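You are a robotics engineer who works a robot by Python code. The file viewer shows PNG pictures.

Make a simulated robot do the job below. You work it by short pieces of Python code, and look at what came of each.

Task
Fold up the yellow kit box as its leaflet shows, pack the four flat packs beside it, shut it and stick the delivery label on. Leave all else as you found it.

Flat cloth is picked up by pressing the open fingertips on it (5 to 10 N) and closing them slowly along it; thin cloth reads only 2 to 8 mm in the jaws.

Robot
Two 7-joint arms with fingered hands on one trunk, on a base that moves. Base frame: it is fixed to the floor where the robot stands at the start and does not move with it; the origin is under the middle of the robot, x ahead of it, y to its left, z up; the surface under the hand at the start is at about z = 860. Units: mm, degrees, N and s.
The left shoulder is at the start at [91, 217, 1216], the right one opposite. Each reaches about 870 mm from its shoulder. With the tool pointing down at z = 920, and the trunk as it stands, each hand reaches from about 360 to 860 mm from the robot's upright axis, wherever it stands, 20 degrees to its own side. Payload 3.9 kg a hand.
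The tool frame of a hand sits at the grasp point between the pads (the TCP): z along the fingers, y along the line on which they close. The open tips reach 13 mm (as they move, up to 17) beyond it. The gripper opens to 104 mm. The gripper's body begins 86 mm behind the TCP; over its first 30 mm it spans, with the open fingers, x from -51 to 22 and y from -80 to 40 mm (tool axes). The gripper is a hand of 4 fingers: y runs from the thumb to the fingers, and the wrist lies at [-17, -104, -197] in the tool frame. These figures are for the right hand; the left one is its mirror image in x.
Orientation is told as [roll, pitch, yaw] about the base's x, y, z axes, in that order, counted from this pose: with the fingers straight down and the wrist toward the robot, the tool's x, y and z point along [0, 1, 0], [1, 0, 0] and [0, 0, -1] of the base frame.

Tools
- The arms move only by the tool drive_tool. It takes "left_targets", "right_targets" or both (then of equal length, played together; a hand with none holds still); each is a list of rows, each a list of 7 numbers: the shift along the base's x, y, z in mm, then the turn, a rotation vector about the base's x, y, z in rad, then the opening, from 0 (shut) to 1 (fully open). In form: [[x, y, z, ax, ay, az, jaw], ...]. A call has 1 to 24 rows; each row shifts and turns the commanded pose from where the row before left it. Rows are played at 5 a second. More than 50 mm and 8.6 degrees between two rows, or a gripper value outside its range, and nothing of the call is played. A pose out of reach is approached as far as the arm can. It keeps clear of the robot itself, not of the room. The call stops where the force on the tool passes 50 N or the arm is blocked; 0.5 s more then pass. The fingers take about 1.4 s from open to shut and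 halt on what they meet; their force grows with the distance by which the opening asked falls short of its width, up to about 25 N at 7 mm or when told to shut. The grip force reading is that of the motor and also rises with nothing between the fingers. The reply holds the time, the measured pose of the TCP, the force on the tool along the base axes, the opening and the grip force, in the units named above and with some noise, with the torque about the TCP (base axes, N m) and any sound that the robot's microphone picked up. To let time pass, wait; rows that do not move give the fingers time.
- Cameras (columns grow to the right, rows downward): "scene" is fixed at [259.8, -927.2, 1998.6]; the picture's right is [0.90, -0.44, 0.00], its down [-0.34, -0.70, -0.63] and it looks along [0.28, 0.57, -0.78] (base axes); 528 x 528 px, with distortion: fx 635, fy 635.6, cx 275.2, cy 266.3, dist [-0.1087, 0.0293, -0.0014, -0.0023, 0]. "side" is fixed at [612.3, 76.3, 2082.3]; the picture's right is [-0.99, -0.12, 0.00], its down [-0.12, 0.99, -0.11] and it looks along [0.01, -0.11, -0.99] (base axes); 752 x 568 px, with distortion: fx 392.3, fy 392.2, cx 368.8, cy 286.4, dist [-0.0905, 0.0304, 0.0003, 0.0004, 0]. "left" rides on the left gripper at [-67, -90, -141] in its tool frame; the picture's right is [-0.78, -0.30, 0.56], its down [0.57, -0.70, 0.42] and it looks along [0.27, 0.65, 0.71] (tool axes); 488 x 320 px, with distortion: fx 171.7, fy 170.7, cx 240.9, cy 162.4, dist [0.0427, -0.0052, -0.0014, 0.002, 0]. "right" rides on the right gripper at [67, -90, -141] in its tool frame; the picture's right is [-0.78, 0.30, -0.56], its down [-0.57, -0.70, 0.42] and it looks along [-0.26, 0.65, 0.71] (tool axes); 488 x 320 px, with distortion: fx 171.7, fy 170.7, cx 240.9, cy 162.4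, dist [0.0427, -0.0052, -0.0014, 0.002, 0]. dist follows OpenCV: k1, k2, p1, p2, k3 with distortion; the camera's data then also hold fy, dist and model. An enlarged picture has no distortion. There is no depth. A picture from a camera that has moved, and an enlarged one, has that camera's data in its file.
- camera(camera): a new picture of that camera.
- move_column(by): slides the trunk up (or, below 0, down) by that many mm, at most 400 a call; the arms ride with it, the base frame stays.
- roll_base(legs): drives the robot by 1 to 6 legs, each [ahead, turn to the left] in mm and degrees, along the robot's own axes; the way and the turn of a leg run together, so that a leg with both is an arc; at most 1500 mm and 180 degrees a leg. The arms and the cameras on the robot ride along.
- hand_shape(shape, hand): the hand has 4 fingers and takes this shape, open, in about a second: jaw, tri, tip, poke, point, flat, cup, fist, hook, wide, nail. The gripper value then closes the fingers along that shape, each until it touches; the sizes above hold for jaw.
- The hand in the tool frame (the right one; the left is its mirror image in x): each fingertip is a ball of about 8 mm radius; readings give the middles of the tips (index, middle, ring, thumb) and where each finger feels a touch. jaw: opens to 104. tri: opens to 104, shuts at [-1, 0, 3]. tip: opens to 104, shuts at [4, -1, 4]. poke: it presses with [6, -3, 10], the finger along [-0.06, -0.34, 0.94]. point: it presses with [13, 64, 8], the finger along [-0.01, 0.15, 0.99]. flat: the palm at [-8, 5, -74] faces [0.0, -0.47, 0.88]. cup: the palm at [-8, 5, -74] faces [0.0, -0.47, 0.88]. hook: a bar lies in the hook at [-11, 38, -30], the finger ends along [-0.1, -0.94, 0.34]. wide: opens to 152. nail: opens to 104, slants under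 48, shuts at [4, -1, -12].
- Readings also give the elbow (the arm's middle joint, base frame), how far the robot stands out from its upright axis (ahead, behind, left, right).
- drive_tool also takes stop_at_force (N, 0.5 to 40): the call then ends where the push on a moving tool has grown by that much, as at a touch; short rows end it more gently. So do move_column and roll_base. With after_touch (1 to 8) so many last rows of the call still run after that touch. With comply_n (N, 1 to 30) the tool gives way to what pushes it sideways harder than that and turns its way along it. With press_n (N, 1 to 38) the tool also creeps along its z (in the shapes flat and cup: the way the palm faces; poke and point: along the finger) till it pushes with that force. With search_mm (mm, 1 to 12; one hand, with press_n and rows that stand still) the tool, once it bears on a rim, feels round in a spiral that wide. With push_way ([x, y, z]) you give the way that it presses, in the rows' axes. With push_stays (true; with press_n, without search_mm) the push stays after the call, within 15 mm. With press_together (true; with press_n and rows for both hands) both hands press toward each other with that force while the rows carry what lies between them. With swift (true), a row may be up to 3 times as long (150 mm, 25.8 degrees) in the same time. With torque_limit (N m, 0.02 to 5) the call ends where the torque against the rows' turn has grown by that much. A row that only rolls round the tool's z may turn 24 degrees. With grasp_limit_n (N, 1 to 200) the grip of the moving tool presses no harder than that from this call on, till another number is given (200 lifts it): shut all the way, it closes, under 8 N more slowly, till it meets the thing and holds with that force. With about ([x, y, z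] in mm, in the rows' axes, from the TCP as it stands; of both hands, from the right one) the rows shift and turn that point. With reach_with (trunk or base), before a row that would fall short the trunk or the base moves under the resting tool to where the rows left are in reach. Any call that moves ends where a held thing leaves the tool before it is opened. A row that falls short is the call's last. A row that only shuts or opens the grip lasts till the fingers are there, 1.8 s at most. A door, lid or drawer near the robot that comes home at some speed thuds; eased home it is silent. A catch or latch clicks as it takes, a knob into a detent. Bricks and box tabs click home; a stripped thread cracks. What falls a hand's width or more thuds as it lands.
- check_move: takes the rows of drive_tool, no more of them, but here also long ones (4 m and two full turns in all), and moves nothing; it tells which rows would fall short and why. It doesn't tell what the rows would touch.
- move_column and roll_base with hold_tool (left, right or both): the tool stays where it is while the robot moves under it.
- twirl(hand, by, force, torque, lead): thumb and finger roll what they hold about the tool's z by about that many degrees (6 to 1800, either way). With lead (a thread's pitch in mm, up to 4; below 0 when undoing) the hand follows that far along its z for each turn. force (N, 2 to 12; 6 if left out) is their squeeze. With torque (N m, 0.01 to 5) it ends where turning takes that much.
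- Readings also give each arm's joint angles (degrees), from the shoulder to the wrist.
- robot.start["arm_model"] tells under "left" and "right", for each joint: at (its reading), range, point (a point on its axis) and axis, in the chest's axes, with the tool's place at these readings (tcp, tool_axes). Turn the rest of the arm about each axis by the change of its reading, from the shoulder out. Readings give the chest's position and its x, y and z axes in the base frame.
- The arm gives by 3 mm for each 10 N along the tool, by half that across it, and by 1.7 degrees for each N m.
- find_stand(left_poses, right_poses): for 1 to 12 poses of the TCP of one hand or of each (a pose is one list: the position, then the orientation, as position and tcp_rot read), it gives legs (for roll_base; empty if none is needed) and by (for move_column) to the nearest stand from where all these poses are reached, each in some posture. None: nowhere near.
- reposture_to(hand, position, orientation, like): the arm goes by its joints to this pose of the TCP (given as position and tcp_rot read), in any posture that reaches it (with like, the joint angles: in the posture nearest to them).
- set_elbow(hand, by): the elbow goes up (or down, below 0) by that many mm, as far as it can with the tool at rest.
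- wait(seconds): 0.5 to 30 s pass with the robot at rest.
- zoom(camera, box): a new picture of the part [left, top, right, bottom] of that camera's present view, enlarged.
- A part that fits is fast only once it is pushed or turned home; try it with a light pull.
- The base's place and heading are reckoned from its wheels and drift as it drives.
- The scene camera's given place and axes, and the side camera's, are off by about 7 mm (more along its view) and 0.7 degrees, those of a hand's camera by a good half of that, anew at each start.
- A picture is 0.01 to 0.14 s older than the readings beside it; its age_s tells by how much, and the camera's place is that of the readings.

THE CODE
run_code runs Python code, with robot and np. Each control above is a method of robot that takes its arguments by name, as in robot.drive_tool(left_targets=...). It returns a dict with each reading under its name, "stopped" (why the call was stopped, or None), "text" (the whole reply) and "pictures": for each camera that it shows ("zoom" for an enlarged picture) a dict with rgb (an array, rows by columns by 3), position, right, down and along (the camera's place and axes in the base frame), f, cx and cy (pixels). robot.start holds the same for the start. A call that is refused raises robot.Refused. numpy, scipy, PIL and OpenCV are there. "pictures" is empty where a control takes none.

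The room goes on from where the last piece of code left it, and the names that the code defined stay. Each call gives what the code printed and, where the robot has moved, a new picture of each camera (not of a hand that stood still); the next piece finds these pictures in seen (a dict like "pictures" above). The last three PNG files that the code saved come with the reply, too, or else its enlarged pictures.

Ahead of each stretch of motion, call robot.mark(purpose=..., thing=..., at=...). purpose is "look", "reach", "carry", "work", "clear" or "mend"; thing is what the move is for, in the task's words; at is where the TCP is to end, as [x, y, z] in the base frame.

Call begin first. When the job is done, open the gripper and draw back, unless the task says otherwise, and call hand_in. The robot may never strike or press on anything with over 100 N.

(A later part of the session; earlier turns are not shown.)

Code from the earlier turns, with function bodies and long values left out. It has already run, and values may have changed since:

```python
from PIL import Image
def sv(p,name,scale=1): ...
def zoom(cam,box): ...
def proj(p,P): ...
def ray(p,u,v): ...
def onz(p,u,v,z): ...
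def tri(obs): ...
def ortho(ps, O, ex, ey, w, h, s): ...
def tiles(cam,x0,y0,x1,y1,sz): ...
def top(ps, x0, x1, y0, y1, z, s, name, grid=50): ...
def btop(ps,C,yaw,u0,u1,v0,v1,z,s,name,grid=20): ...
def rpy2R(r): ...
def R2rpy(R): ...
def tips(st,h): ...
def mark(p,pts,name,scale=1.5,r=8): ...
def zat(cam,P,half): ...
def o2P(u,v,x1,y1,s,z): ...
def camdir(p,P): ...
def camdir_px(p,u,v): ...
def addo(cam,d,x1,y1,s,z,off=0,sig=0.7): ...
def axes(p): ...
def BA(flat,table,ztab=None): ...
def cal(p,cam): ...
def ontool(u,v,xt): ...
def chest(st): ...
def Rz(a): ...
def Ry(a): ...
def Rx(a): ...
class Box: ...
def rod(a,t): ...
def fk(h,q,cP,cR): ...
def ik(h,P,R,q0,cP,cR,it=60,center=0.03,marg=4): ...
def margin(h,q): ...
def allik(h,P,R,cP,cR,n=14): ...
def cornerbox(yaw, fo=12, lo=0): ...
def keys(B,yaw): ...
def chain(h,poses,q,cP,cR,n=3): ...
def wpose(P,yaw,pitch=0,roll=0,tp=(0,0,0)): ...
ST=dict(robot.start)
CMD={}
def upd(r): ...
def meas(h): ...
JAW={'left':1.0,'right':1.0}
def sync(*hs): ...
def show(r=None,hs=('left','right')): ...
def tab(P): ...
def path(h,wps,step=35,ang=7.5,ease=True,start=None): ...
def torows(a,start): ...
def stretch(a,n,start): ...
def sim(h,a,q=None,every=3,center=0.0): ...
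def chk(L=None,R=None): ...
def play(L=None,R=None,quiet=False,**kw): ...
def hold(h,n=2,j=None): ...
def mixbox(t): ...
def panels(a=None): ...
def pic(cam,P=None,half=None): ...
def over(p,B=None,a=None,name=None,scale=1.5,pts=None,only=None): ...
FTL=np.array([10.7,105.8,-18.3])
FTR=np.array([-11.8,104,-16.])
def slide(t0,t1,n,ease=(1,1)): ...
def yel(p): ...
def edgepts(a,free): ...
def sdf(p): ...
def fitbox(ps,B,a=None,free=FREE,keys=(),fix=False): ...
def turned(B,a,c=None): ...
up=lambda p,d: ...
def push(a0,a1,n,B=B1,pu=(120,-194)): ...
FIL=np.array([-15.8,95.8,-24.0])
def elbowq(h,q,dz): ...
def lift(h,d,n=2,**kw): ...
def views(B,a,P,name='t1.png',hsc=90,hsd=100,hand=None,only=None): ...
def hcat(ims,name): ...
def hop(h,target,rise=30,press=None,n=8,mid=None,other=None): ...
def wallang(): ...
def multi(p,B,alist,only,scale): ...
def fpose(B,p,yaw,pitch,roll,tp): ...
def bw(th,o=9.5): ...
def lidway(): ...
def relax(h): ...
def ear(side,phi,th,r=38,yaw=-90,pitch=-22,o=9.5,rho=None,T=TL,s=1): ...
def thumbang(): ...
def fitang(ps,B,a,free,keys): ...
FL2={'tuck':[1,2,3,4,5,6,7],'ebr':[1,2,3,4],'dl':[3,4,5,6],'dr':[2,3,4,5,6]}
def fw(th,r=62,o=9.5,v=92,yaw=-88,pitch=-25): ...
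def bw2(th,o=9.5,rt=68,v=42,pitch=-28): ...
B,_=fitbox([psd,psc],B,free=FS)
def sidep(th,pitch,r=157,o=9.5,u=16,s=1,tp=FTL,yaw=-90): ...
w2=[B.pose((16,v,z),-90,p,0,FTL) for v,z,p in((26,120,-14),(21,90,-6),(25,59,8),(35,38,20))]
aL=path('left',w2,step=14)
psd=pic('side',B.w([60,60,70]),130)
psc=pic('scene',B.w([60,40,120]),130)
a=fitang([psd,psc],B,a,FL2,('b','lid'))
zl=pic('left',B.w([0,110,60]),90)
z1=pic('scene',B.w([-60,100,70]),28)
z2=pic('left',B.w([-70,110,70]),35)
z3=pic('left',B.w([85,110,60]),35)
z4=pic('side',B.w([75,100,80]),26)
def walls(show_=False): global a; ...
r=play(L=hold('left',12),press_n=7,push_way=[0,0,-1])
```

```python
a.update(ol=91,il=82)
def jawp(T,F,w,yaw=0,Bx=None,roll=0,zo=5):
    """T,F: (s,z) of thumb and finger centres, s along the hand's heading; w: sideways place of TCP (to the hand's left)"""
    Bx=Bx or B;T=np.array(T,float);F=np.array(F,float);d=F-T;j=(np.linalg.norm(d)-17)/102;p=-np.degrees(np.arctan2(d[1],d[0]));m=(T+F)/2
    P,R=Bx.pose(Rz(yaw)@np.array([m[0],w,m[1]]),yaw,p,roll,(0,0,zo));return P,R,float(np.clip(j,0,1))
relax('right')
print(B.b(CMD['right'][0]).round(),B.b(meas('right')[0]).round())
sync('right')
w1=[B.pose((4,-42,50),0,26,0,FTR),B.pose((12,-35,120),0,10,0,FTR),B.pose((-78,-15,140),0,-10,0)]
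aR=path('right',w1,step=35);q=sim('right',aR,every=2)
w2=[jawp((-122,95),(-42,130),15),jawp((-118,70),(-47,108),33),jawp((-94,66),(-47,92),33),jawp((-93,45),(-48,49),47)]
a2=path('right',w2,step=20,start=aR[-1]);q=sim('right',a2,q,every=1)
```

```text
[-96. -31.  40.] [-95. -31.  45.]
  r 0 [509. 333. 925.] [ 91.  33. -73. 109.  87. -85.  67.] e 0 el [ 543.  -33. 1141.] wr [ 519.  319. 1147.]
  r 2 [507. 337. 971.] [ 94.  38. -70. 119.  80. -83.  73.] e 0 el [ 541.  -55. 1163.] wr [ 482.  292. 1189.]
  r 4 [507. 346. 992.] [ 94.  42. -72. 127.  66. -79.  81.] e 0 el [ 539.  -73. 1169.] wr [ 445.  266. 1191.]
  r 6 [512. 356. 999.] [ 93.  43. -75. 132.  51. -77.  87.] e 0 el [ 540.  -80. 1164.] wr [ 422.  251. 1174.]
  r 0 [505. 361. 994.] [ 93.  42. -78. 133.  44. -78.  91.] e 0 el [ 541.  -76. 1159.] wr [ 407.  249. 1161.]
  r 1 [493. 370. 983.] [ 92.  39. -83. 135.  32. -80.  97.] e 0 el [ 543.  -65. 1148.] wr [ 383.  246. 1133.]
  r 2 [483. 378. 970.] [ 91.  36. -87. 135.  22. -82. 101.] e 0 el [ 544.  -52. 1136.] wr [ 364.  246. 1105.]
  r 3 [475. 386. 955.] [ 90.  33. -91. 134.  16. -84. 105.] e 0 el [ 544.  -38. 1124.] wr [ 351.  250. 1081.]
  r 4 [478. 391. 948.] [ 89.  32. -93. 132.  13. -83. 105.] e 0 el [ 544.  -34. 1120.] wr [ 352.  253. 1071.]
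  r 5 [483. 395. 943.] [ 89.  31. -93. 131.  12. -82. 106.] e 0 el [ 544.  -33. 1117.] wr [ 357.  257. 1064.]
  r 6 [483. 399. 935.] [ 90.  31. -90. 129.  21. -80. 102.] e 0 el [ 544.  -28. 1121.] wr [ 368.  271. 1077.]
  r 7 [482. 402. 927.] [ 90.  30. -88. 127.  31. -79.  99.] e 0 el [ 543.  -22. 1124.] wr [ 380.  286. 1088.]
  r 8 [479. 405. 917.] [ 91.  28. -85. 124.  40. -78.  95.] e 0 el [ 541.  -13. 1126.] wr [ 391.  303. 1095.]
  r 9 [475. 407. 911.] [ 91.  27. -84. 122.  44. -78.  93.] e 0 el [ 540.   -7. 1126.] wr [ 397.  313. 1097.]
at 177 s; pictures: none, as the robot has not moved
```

```python
robot.mark(purpose='reach',thing='front wall and left inner wall of the kit box',at=w2[1][0].round().tolist())
r=play(R=aR,quiet=True)
r=upd(robot.hand_shape(shape='jaw',hand='right'));JAW['right']=1
show(r)
print(B.b(tips(ST,'left')).round(),B.b(tips(ST,'right')).round())
psd=pic('side',B.w([60,0,70]),150);psc=pic('scene',B.w([60,0,120]),140)
B2,a2_=fitbox([psd,psc],B,a,{**FL2,'ir':[1,2,3],'or':[1,3],'efr':[1,2,3,4]},('b','f'))
views(B,a,B.w([0,60,70]),'t1.png',hand='right',hsc=80,hsd=80)
```

```text
dev right [ -4.6  -3.8 -11.1] 5.0
  * left_touch [[-17.1, 94.2, -19.0], None, [39.0, 96.1, -16.9], None]
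t 180.0 chest [116.9, 128.6, 1091.0] base [117.3, 129.3, 13.8]
left [483.4, 513.8, 923.4] [0.4, -9.0, -47.9] F [-0.6, -2.4, 6.3] T [-0.3, -0.41, -0.17] gap 0.0 0.0 q [ 49. 117. -71. 118. -24.  43.  97.] el [  75.  624. 1202.]
right [507.3, 352.3, 987.8] [0.4, -5.0, 42.3] F [-0.1, -0.6, 0.1] T [0.0, 0.01, -0.02] gap 95.5 0.0 q [ 93.  42. -74. 131.  56. -78.  85.] el [ 546.  -76. 1158.]
[[-10.  30. 103.]
 [ 18.  20. 100.]
 [ 45.  28. 104.]
 [-34.  73. 119.]] [[ -24.   -3.  131.]
 [ -24.  -26.  130.]
 [ -19.  -50.  137.]
 [-137.   -6.  120.]]
fit [560.06, 420.16, 42.28, 74.45, 73.59] inliers 0.36
at 181 s; pictures: scene, right, left, side, t1.png
```

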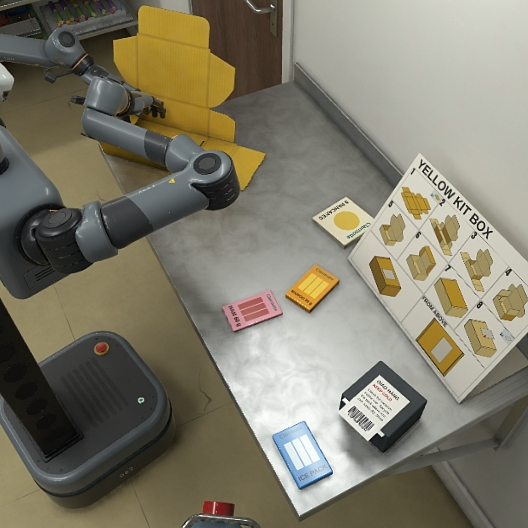

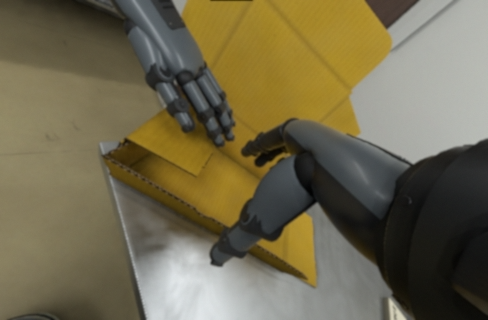

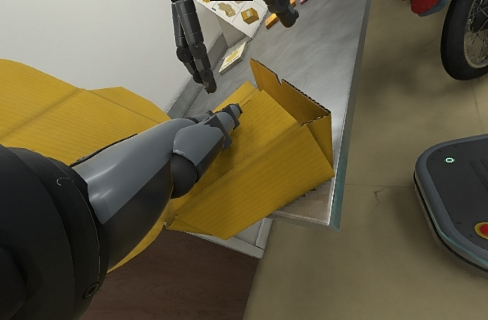

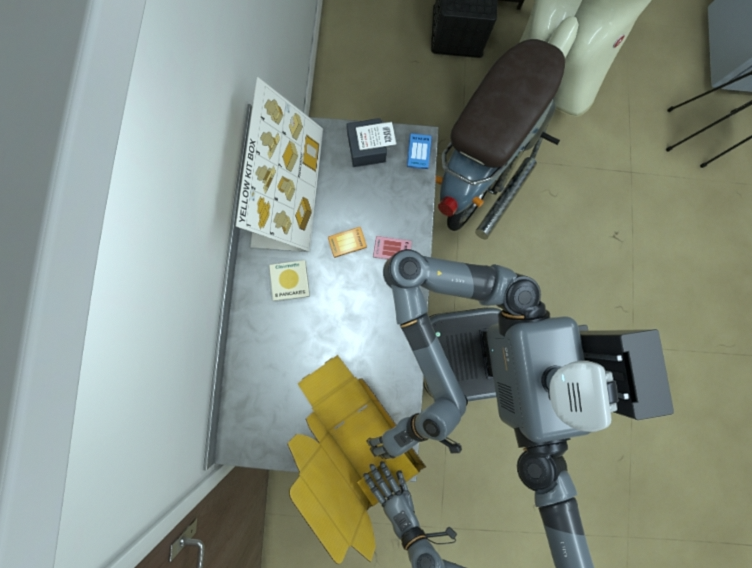

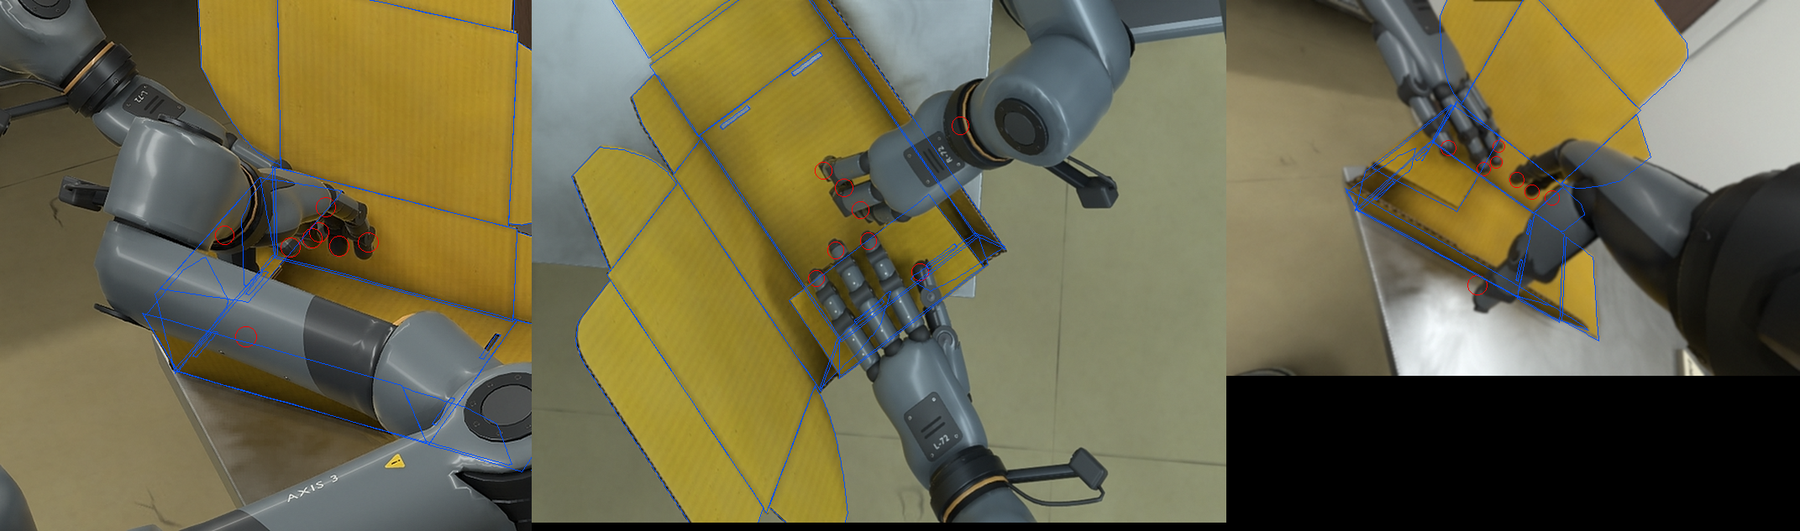

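```python
sync('right')
w2=[jawp((-126,100),(-42,128),15),jawp((-119,74),(-48,111),33),jawp((-116,66),(-48,101),33)]
aR=path('right',w2,step=[22,18,6]);print(len(aR))
r=play(R=aR+[aR[-1]])
show(hs=('left',))
print(B.b(tips(ST,'left')).round(),B.b(tips(ST,'right')).round(),ST['right_fingertips'])
views(B,a,B.w([-20,60,70]),'t1.png',hand='right',hsc=60,hsd=60,only=('il','f'))
```

```text
6
  * left_touch [[-15.1, 94.4, -17.9], None, [38.9, 95.3, -17.4], None]
  * right_touch [[11.0, 35.3, 10.8], None, None, None]
  * right joints allow a turn about the tool's z of [70.0, -150.0]
t 182.5 chest [117.3, 129.5, 1089.2] base [117.3, 129.3, 13.8]
right [476.8, 387.7, 947.5] [0.0, -27.6, 42.0] F [1.1, -0.1, 2.8] T [0.07, -0.03, 0.01] gap 52.2 0.1 q [ 90.  32. -92. 133.  15. -84. 105.] el [ 545.  -34. 1121.]
t 182.5 chest [117.3, 129.5, 1089.2] base [117.3, 129.3, 13.8]
left [483.5, 514.0, 923.0] [0.3, -9.0, -47.8] F [0.1, -1.2, 5.4] T [-0.3, -0.33, -0.1] gap 0.0 0.0 q [ 49. 117. -71. 118. -24.  43.  98.] el [  73.  626. 1203.]
[[-10.  31. 102.]
 [ 19.  20. 100.]
 [ 45.  30. 102.]
 [-34.  73. 119.]] [[ -49.   42.  101.]
 [ -51.   21.  101.]
 [ -49.   -1.  106.]
 [-108.   33.   71.]] [[10.4, 35.6, 4.6], [-10.8, 34.4, 3.7], [-33.1, 38.2, -0.2], [0.7, -30.4, 3.9]]
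at 183 s; pictures: scene, right, left, side, t1.png
```

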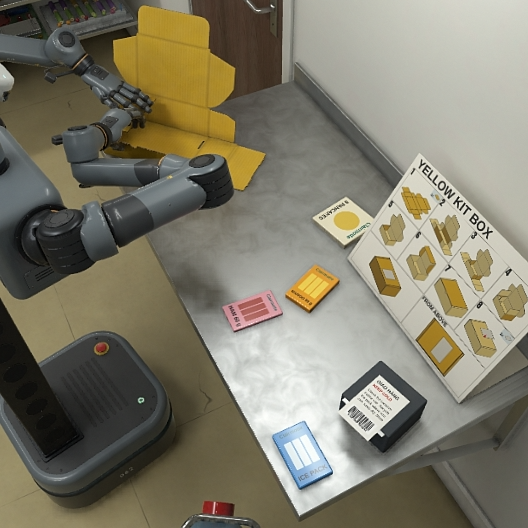

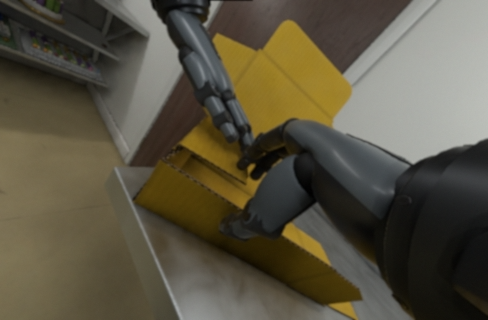

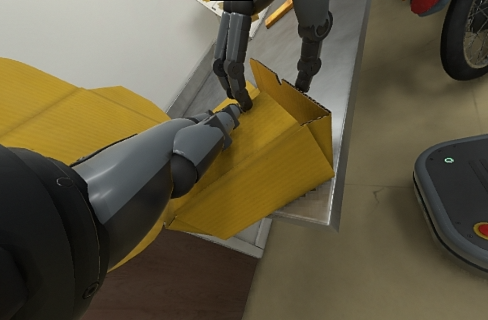

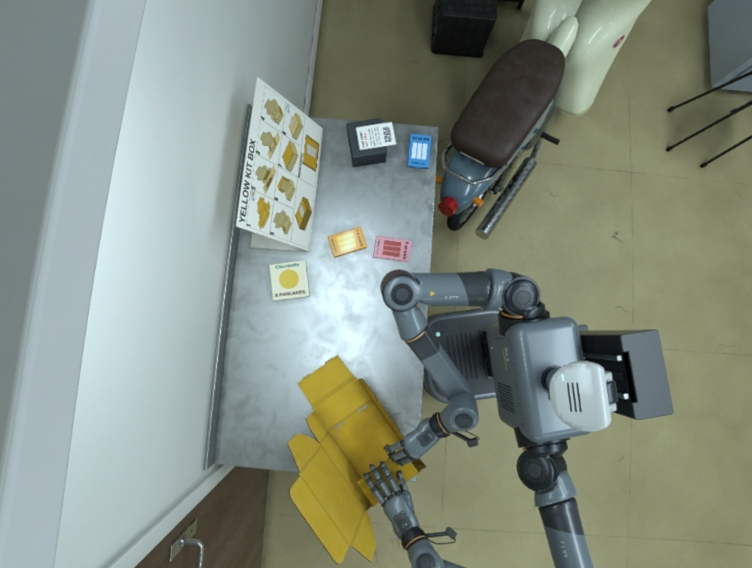

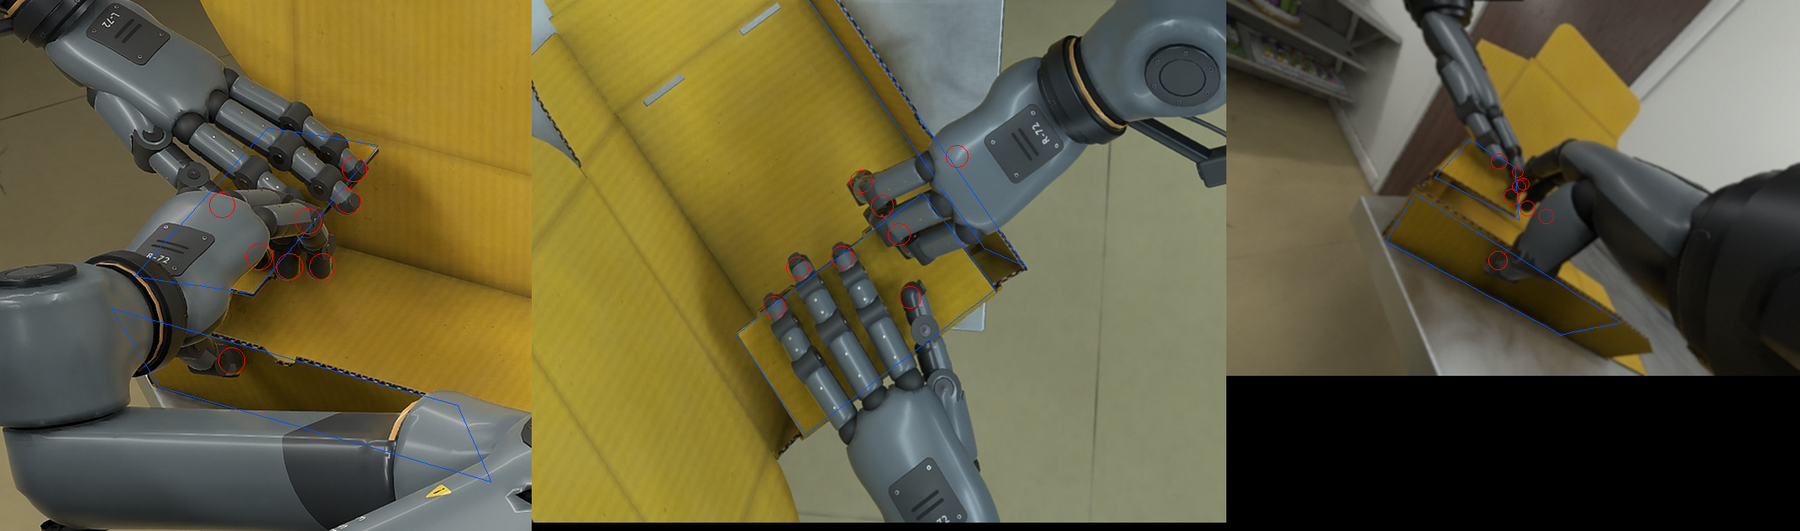

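```python
sync('left')
wl=[B.pose((19,32,120),-90,-12,0,FTL),B.pose((28,125,125),-93,-24,0,FTL),B.pose((72,152,82),-99,-34,0,FTL),B.pose((132,140,57),-105,-36,0,FTL),B.pose((116,95,55),-105,-36,0,FIL)]
aL=path('left',wl,step=[14,35,35,30,25]);q=sim('left',aL,every=3)
T=np.array(ST['left_fingertips'])
for P,R,j in aL: print(B.b(P+T@R.T).round().tolist())
print(FIL,B.b(aL[-1][0]+aL[-1][1]@np.array([-67,-90,-141])).round())
```

```text
l 0 [482. 515. 931.] [ 50. 118. -71. 118. -21.  44.  96.] e 0 el [  71.  623. 1205.] wr [ 402.  628. 1107.]
  l 3 [437. 576. 930.] [ 51. 125. -86. 114.   1.  56.  66.] e 0 el [  43.  607. 1218.] wr [ 341.  716. 1075.]
  l 6 [457. 638. 868.] [ 48. 104. -93.  87.  11.  75.  50.] e 0 el [ 111.  648. 1151.] wr [363. 811. 974.]
  l 9 [523. 674. 839.] [ 51.  80. -94.  53.  10.  90.  53.] e 0 el [ 203.  649. 1074.] wr [445. 859. 936.]
  l 12 [566. 632. 838.] [ 54.  78. -93.  58.  10.  83.  55.] e 0 el [ 219.  646. 1074.] wr [489. 817. 936.]
[[-9.0, 34.0, 112.0], [19.0, 23.0, 110.0], [46.0, 33.0, 112.0], [-33.0, 76.0, 128.0]]
[[-8.0, 45.0, 123.0], [20.0, 34.0, 122.0], [47.0, 44.0, 122.0], [-32.0, 87.0, 138.0]]
[[-9.0, 76.0, 127.0], [19.0, 65.0, 126.0], [47.0, 74.0, 127.0], [-32.0, 120.0, 138.0]]
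[[-5.0, 119.0, 127.0], [23.0, 107.0, 127.0], [50.0, 116.0, 126.0], [-27.0, 165.0, 135.0]]
[[7.0, 146.0, 122.0], [34.0, 133.0, 123.0], [61.0, 141.0, 122.0], [-14.0, 192.0, 126.0]]
[[25.0, 159.0, 101.0], [52.0, 145.0, 103.0], [80.0, 152.0, 101.0], [6.0, 207.0, 102.0]]
[[45.0, 168.0, 81.0], [72.0, 153.0, 84.0], [100.0, 158.0, 81.0], [28.0, 216.0, 79.0]]
[[68.0, 169.0, 68.0], [94.0, 153.0, 71.0], [122.0, 158.0, 68.0], [53.0, 218.0, 65.0]]
[[94.0, 166.0, 58.0], [119.0, 149.0, 61.0], [148.0, 152.0, 57.0], [81.0, 215.0, 54.0]]
[[112.0, 156.0, 55.0], [136.0, 138.0, 58.0], [165.0, 141.0, 54.0], [100.0, 206.0, 51.0]]
[[120.0, 138.0, 54.0], [144.0, 120.0, 57.0], [173.0, 122.0, 54.0], [108.0, 187.0, 50.0]]
[[119.0, 113.0, 54.0], [144.0, 95.0, 57.0], [172.0, 97.0, 54.0], [107.0, 162.0, 50.0]]
[[115.0, 96.0, 54.0], [140.0, 78.0, 57.0], [168.0, 81.0, 54.0], [104.0, 146.0, 50.0]]
[-15.8  95.8 -24. ] [123. 320.  40.]
at 183 s; pictures: none, as the robot has not moved
```

```python
robot.mark(purpose='reach',thing='back wall of the kit box',at=aL[-1][0].round().tolist())
r=play(L=aL)
show(hs=('right',))
print(B.b(tips(ST,'left')).round(),B.b(tips(ST,'right')).round())
psd=pic('side',B.w([60,0,70]),150);psc=pic('scene',B.w([60,0,120]),140)
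B2,a2_=fitbox([psd,psc],B,a,{**FL2,'ir':[1,2,3],'or':[1,3],'efr':[1,2,3,4]},('b','f'))
views(B,a,B.w([20,70,70]),'t1.png',hand='left',hsc=70,hsd=70,only=('il','f','b','ol'))
```

```text
* right_touch [[10.5, 37.1, 9.8], None, None, None]
  * left joints allow a turn about the tool's z of [50.0, -80.0]
t 186.3 chest [117.2, 130.4, 1092.0] base [117.3, 129.3, 13.8]
left [563.4, 632.3, 837.2] [-0.5, -35.1, -62.2] F [-0.6, 0.4, 0.8] T [0.01, 0.02, -0.01] gap 95.9 0.1 q [ 53.  78. -91.  58.   7.  82.  56.] el [ 215.  648. 1074.]
t 186.3 chest [117.2, 130.4, 1092.0] base [117.3, 129.3, 13.8]
right [476.6, 387.7, 947.9] [0.1, -27.4, 42.3] F [-0.2, 0.3, 1.7] T [0.06, -0.08, 0.01] gap 61.4 0.1 q [ 89.  32. -92. 133.  14. -84. 105.] el [ 547.  -33. 1121.]
[[114.  97.  52.]
 [139.  79.  55.]
 [167.  81.  52.]
 [102. 146.  49.]] [[ -47.   42.  103.]
 [ -48.   21.  102.]
 [ -49.   -1.  107.]
 [-117.   33.   69.]]
fit [560.06, 419.98, 42.25, 74.74, 74.07] inliers 0.37
at 186 s; pictures: scene, left, side, t1.png
```

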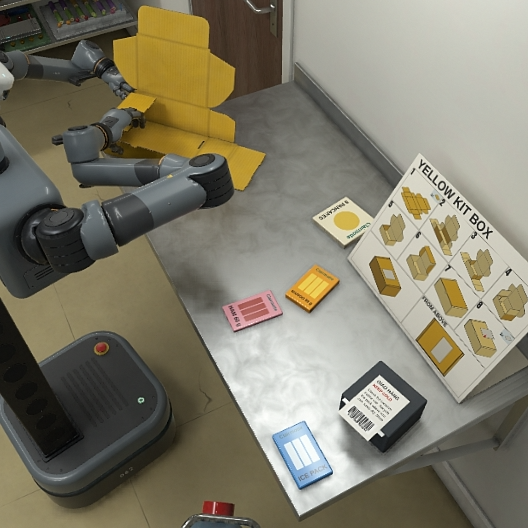

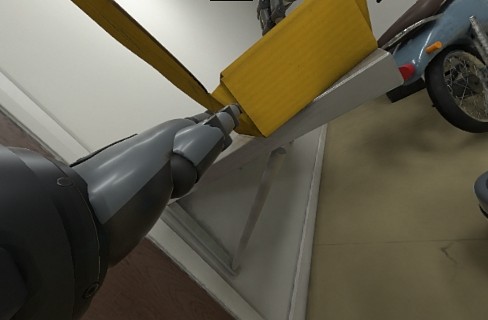

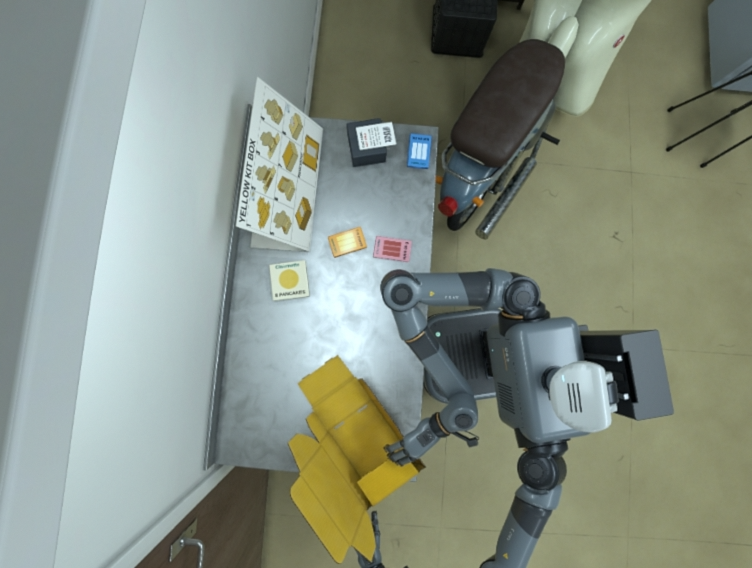

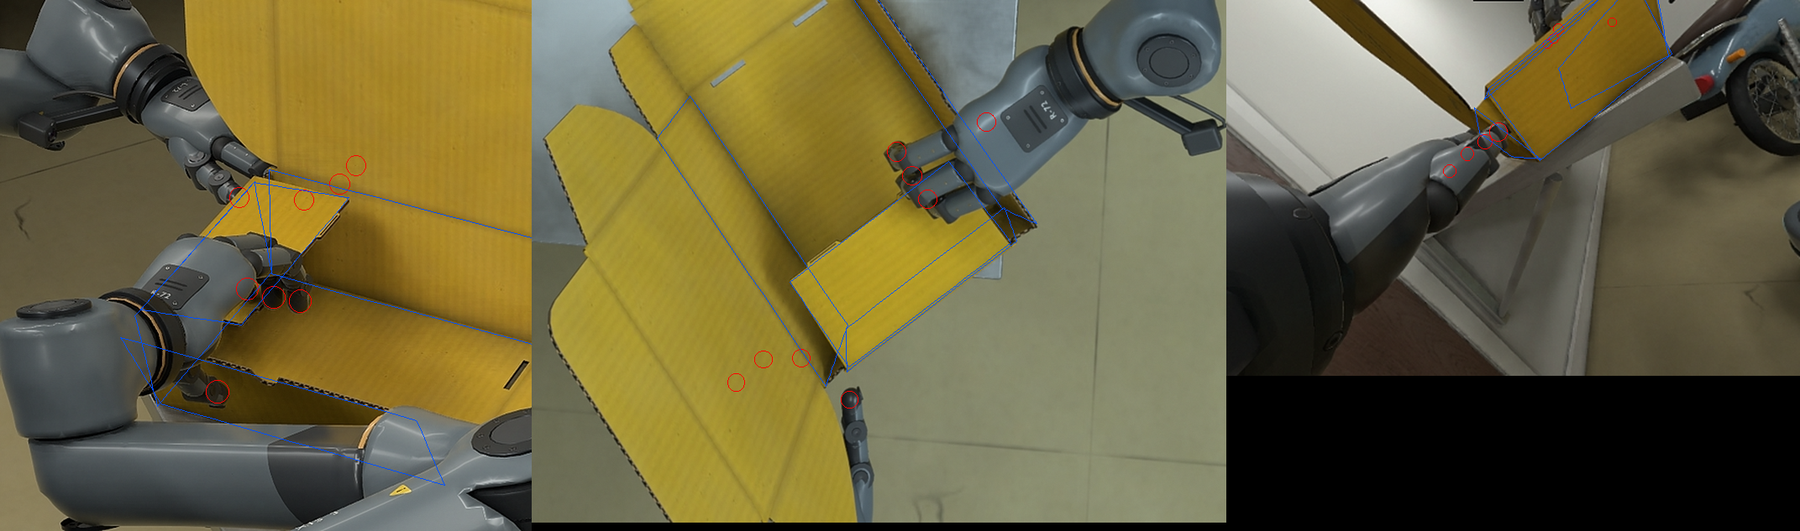

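```python
B=Box(560.0,420.0,42.3)
def innerp(be,r,al=91,o=9.5):
    d=lambda t:np.array([np.cos(np.radians(t)),np.sin(np.radians(t))])
    return np.array([118,1.5])+83*d(al)+6*d(al+be/2)+r*d(al+be)+o*d(al+be+90)*-1
print([innerp(b_,r_).round() for b_,r_ in((82,70),(95,69),(110,67),(125,65),(140,63))])
aL=path('left',[B.pose((106,90,55),-105,-36,0,FIL),B.pose((92,88,56),-105,-36,0,FIL)],step=4,ease=False)
aR=path('right',[jawp((-111,66),(-48,100),33),jawp((-94,64),(-48,94),33)],step=3,ease=False)
print(len(aL),len(aR))
robot.mark(purpose='work',thing='front, back and left inner walls of the kit box',at=aR[-1][0].round().tolist())
n=7;aL=stretch(aL,n,(*CMD['left'],1));aR=stretch(aR,n,(*CMD['right'],JAW['right']))
r=play(L=aL+[aL[-1]],R=aR+[aR[-1]])
print(B.b(tips(ST,'left')).round(),B.b(tips(ST,'right')).round())
a.update(b=86,f=86,il=90)
psd=pic('side',B.w([60,0,70]),150);psc=pic('scene',B.w([60,0,120]),140)
B2,a2_=fitbox([psd,psc],B,a,{**FL2,'ir':[1,2,3],'or':[1,3],'efr':[1,2,3,4]},('b','f'))
views(B2,a2_,B.w([20,70,70]),'t1.png',hand='right',hsc=70,hsd=70,only=('il','f','b','ol'))
```

```text
[array([ 44., 107.]), array([42., 91.]), array([46., 73.]), array([53., 57.]), array([64., 43.])]
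7 5
  * left_touch [[-21.6, 102.9, -25.3], None, None, None]
  * right_touch [[12.9, 27.2, 12.2], None, None, [-0.2, -18.1, 6.9]]
  * left joints allow a turn about the tool's z of [250.0, -80.0]
  * right joints allow a turn about the tool's z of [40.0, -170.0]
t 188.4 chest [117.5, 130.5, 1092.0] base [117.3, 129.3, 13.8]
left [551.3, 611.5, 838.9] [-0.6, -35.1, -62.1] F [-0.1, 0.9, 0.1] T [-0.03, 0.06, 0.04] gap 0.0 0.2 q [ 51.  83. -90.  68.   7.  77.  55.] el [ 196.  652. 1089.]
right [485.0, 393.6, 941.8] [-0.5, -33.0, 42.6] F [-0.2, -0.7, 0.5] T [-0.02, 0.0, -0.03] gap 36.4 1.5 q [ 88.  31. -96. 131.   5. -84. 108.] el [ 547.  -35. 1114.]
[[ 90.  90.  55.]
 [115.  72.  56.]
 [144.  74.  54.]
 [ 79. 139.  51.]] [[-50.  41.  94.]
 [-49.  21.  94.]
 [-54.   0.  95.]
 [-93.  30.  67.]]
fit [558.91, 415.35, 43.29, 85.91, 83.97] inliers 0.33
at 188 s; pictures: scene, right, left, side, t1.png
```

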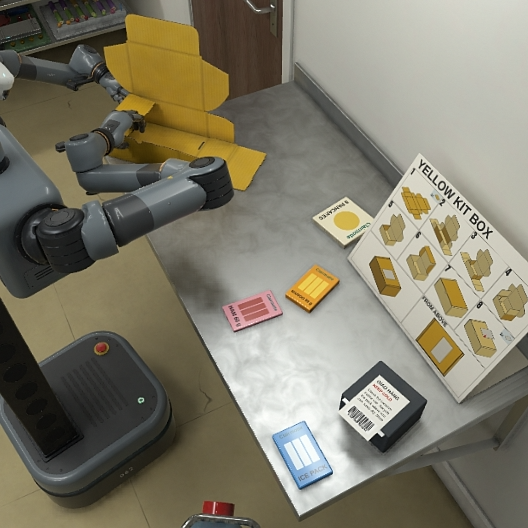

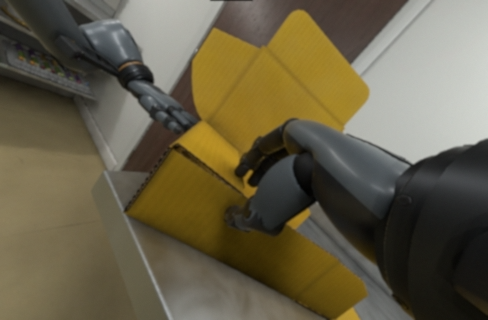

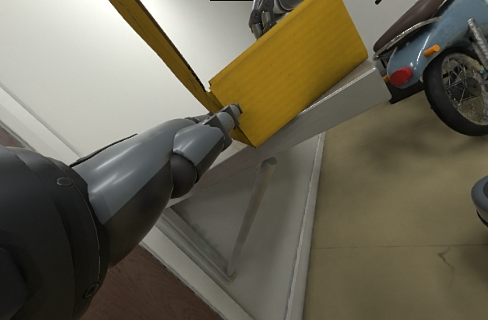

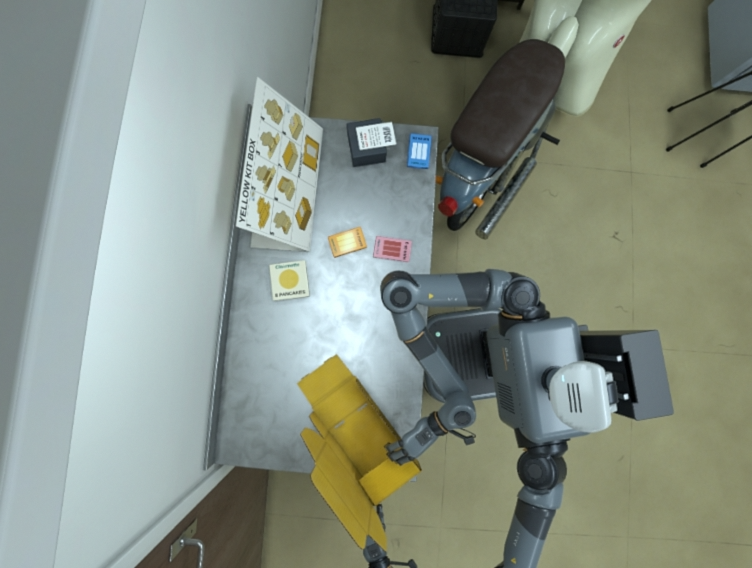

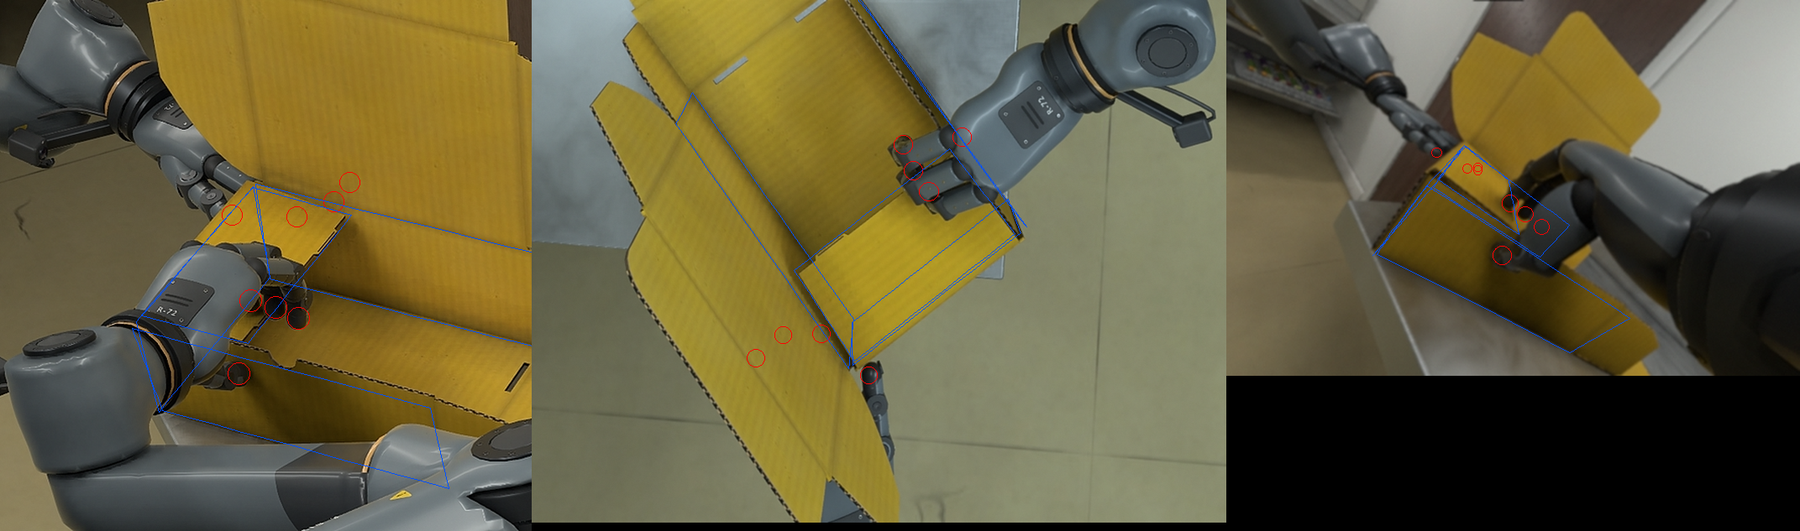

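```python
a.update(b=88,f=89,il=92)
B2,a2_=fitbox([psd,psc],B,a,{'tuck':[1,2,3,4,5,6,7],'dl':[4,5,6],'dr':[4,5,6],'ir':[1,2,3],'or':[3]},('b',))
w2=[jawp((-94,60),(-49,73),36),jawp((-94,56),(-49,56),43),jawp((-94,52),(-49,43),54)]
aR=path('right',w2,step=6,ease=False);print(len(aR),[round(x[2],2) for x in aR])
aR=[(P,R,JAW['right']) for P,R,j in aR]  # keep the opening: small changes would go by way of a wider one
T=np.array(ST['right_fingertips'])
for P,R,j in aR: print(B.b(P+T@R.T).round().tolist())
```

```text
fit [559.76, 416.18, 43.23, 86.12] inliers 0.29
7 [0.34, 0.3, 0.29, 0.28, 0.28, 0.28, 0.28]
[[-49.0, 43.0, 87.0], [-48.0, 24.0, 86.0], [-53.0, 3.0, 88.0], [-95.0, 33.0, 65.0]]
[[-47.0, 45.0, 78.0], [-47.0, 25.0, 78.0], [-52.0, 4.0, 80.0], [-96.0, 35.0, 62.0]]
[[-46.0, 47.0, 70.0], [-46.0, 27.0, 70.0], [-51.0, 7.0, 72.0], [-97.0, 37.0, 61.0]]
[[-46.0, 50.0, 62.0], [-45.0, 31.0, 62.0], [-50.0, 10.0, 65.0], [-97.0, 40.0, 59.0]]
[[-45.0, 54.0, 55.0], [-45.0, 34.0, 55.0], [-49.0, 14.0, 58.0], [-97.0, 44.0, 58.0]]
[[-45.0, 59.0, 50.0], [-45.0, 39.0, 49.0], [-49.0, 18.0, 53.0], [-96.0, 48.0, 56.0]]
[[-45.0, 64.0, 44.0], [-45.0, 44.0, 43.0], [-49.0, 23.0, 48.0], [-96.0, 53.0, 55.0]]
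at 188 s; pictures: none, as the robot has not moved
```

```python
B=Box(559.9,418.3,42.7)
def twotip(h,iF,F,uT,yaw=0):
    """pose with present finger shape: finger iF at box point F, thumb at s=uT"""
    T=np.array(ST[h+'_fingertips']);best=None
    for p in np.arange(-60,25,.25):
        P,R=B.pose(F,yaw,p,0,T[iF]);s=(Rz(-yaw)@B.b(P+R@T[3]))[0];tz=B.b(P+R@T[3])[2]
        e=abs(s-uT)+(0 if tz<=F[2]+1 else 100)
        if best is None or e<best[0]:best=(e,P,R,p)
    return best[1],best[2]
print(B.b(tips(ST,'right')).round())
w2=[twotip('right',0,F,-92) for F in((-44,45,74),(-42,52,57),(-41,63,44))]
aR=path('right',w2,step=6,ease=False)
for P,R,j in aR: print(B.b(P+T@R.T).round().tolist())
r=play(R=aR+[aR[-1]],stop_at_force=10)
show(hs=('left',))
print(B.b(tips(ST,'left')).round(),B.b(tips(ST,'right')).round())
a.update(il=138)
views(B,a,B.w([20,70,70]),'t1.png',hand='right',hsc=60,hsd=60,only=('il','f','b','ol'))
```

```text
[[-48.  42.  94.]
 [-48.  22.  94.]
 [-53.   2.  95.]
 [-92.  32.  67.]]
[[-47.0, 44.0, 87.0], [-46.0, 24.0, 87.0], [-52.0, 3.0, 88.0], [-92.0, 34.0, 63.0]]
[[-45.0, 44.0, 80.0], [-45.0, 24.0, 79.0], [-50.0, 4.0, 81.0], [-92.0, 34.0, 58.0]]
[[-44.0, 45.0, 73.0], [-43.0, 25.0, 72.0], [-48.0, 5.0, 74.0], [-92.0, 35.0, 54.0]]
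[[-43.0, 47.0, 66.0], [-42.0, 28.0, 65.0], [-48.0, 7.0, 67.0], [-92.0, 37.0, 50.0]]
[[-42.0, 51.0, 59.0], [-42.0, 31.0, 59.0], [-47.0, 10.0, 61.0], [-92.0, 40.0, 46.0]]
[[-42.0, 54.0, 54.0], [-41.0, 34.0, 53.0], [-46.0, 13.0, 56.0], [-92.0, 44.0, 42.0]]
[[-41.0, 58.0, 49.0], [-41.0, 38.0, 48.0], [-46.0, 18.0, 51.0], [-92.0, 48.0, 39.0]]
[[-41.0, 63.0, 44.0], [-41.0, 43.0, 43.0], [-45.0, 22.0, 46.0], [-92.0, 53.0, 36.0]]
  * left_touch [[-21.5, 100.3, -21.9], None, None, None]
  * right_touch [[12.9, 26.2, 13.3], None, None, [-0.5, -19.5, 3.9]]
  * right joints allow a turn about the tool's z of [90.0, -60.0]
t 191.0 chest [117.9, 128.2, 1088.1] base [117.3, 129.3, 13.8]
right [475.5, 411.3, 900.5] [0.1, -9.3, 42.5] F [-0.1, -0.8, 1.8] T [0.03, 0.01, -0.01] gap 36.4 0.2 q [ 90.  26. -87. 123.  37. -78.  97.] el [ 541.   -3. 1113.]
t 191.0 chest [117.9, 128.2, 1088.1] base [117.3, 129.3, 13.8]
left [551.4, 611.6, 838.7] [-0.6, -35.2, -62.0] F [1.1, 0.2, -1.0] T [-0.06, 0.08, 0.08] gap 0.0 0.0 q [ 52.  84. -91.  69.   8.  77.  55.] el [ 196.  652. 1089.]
[[ 93.  90.  51.]
 [117.  73.  56.]
 [146.  75.  54.]
 [ 81. 140.  51.]] [[-40.  61.  42.]
 [-40.  42.  42.]
 [-46.  21.  44.]
 [-92.  53.  34.]]
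at 191 s; pictures: scene, right, side, t1.png
```

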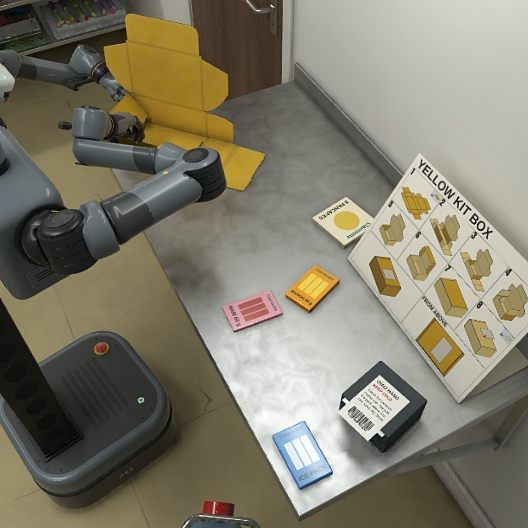

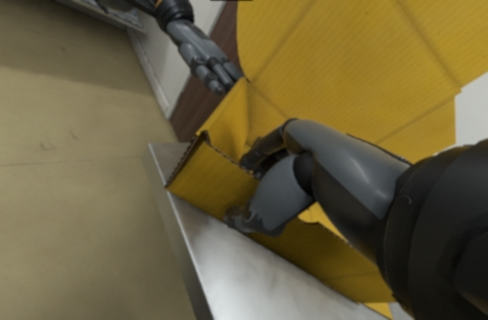

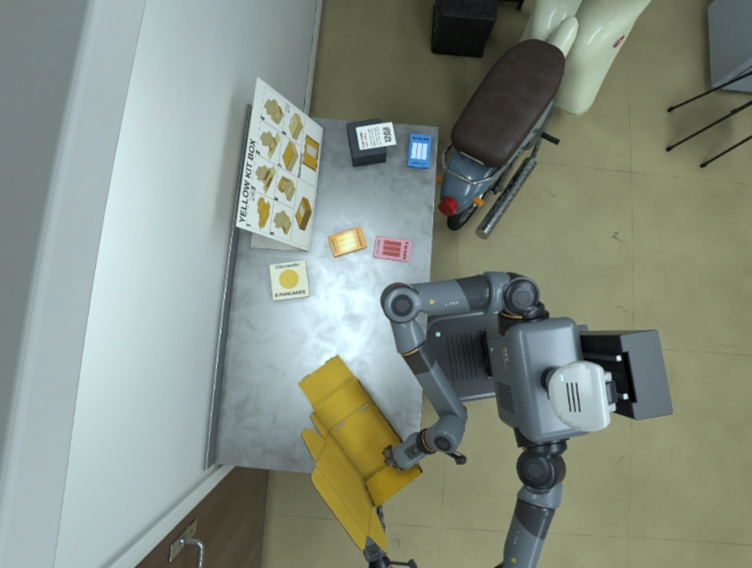

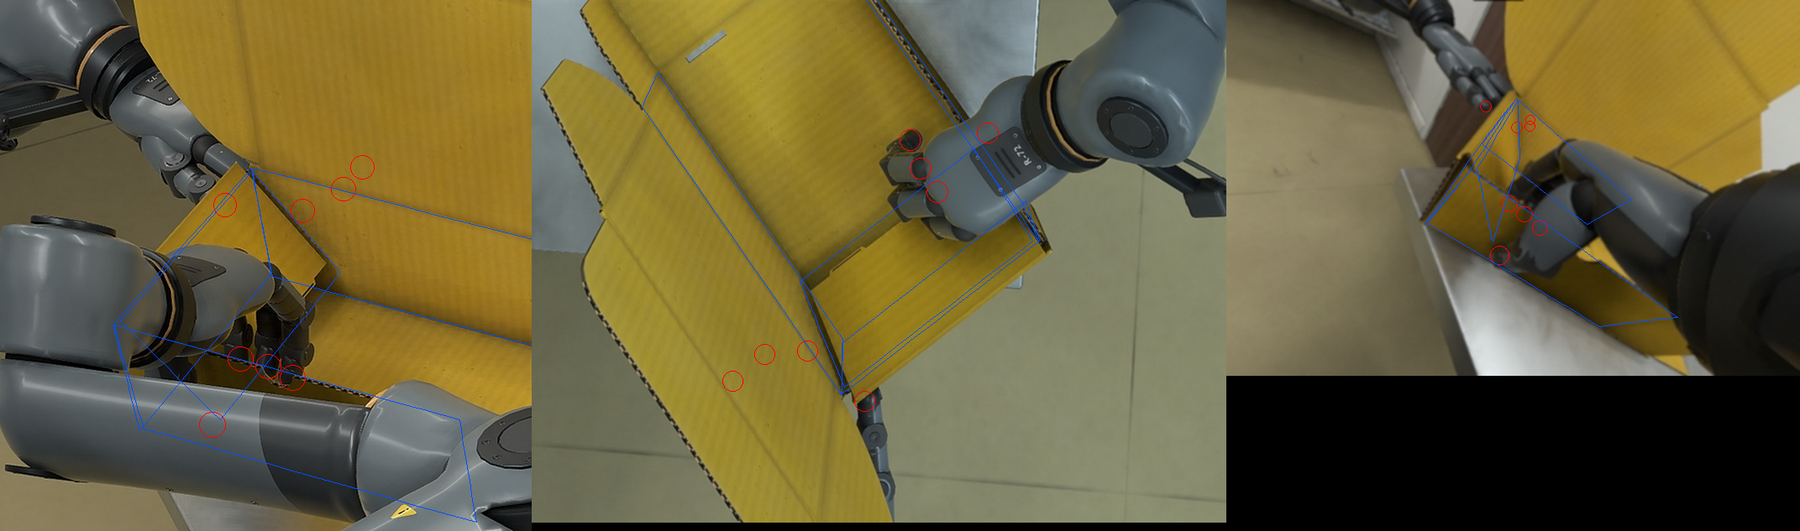

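```python
sync('left')
wl=[B.pose((106,100,53),-105,-36,0,FIL),B.pose((122,142,58),-103,-36,0,FTL),B.pose((72,156,80),-96,-35,0,FTL),B.pose((22,228,85),-90,-30,0)]
aL=path('left',wl,step=[14,30,35,35]);q=sim('left',aL,every=4)
robot.mark(purpose='reach',thing='left double wall of the kit box',at=B.w([20,105,52]).round().tolist())
r=play(L=aL,quiet=True)
r=upd(robot.hand_shape(shape='jaw',hand='left'));JAW['left']=1
show(r)
print(B.b(tips(ST,'left')).round(),B.b(tips(ST,'right')).round())
a.update(ol=84,il=136,b=85)
psd=pic('side',B.w([60,0,70]),150);psc=pic('scene',B.w([60,0,120]),140)
B2,a2_=fitbox([psd,psc],B,a,{'tuck':[1,2,3,4,5,6,7],'dl':[4,5,6],'dr':[4,5,6],'ir':[1,2,3],'or':[3]},('b',))
views(B,a,B.w([20,70,70]),'t1.png',hand='left',hsc=60,hsd=60,only=('il','f','b','ol'))
```

```text
l 0 [554. 618. 837.] [ 52.  82. -91.  65.   8.  79.  55.] e 0 el [ 200.  649. 1082.] wr [477. 803. 936.]
  l 4 [471. 650. 852.] [ 45.  99. -90.  80.  13.  77.  49.] e 0 el [ 127.  651. 1129.] wr [373. 824. 951.]
  l 8 [421. 601. 944.] [ 45. 127. -87. 112.  14.  63.  55.] e 0 el [  38.  598. 1226.] wr [ 306.  751. 1062.]
  * right_touch [[13.7, 27.2, 13.3], None, None, [-0.2, -18.4, 4.4]]
t 194.2 chest [117.7, 128.2, 1088.4] base [117.3, 129.3, 13.8]
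left [420.9, 600.9, 943.9] [0.3, -30.1, -47.8] F [-0.2, 0.2, -0.7] T [0.03, 0.03, 0.01] gap 94.2 0.1 q [ 45. 127. -87. 112.  14.  63.  55.] el [  38.  600. 1227.]
right [475.4, 411.4, 902.1] [0.1, -9.3, 42.5] F [0.5, -0.2, 1.2] T [0.04, 0.0, -0.01] gap 36.4 0.4 q [ 90.  26. -87. 123.  37. -78.  97.] el [ 541.   -3. 1114.]
[[  7. 174. 115.]
 [ 32. 171. 114.]
 [ 57. 174. 117.]
 [ 13. 271.  55.]] [[-40.  62.  44.]
 [-40.  42.  44.]
 [-46.  22.  46.]
 [-92.  53.  35.]]
fit [558.15, 420.13, 42.75, 85.58] inliers 0.32
at 199 s; pictures: scene, left, side, t1.png
```

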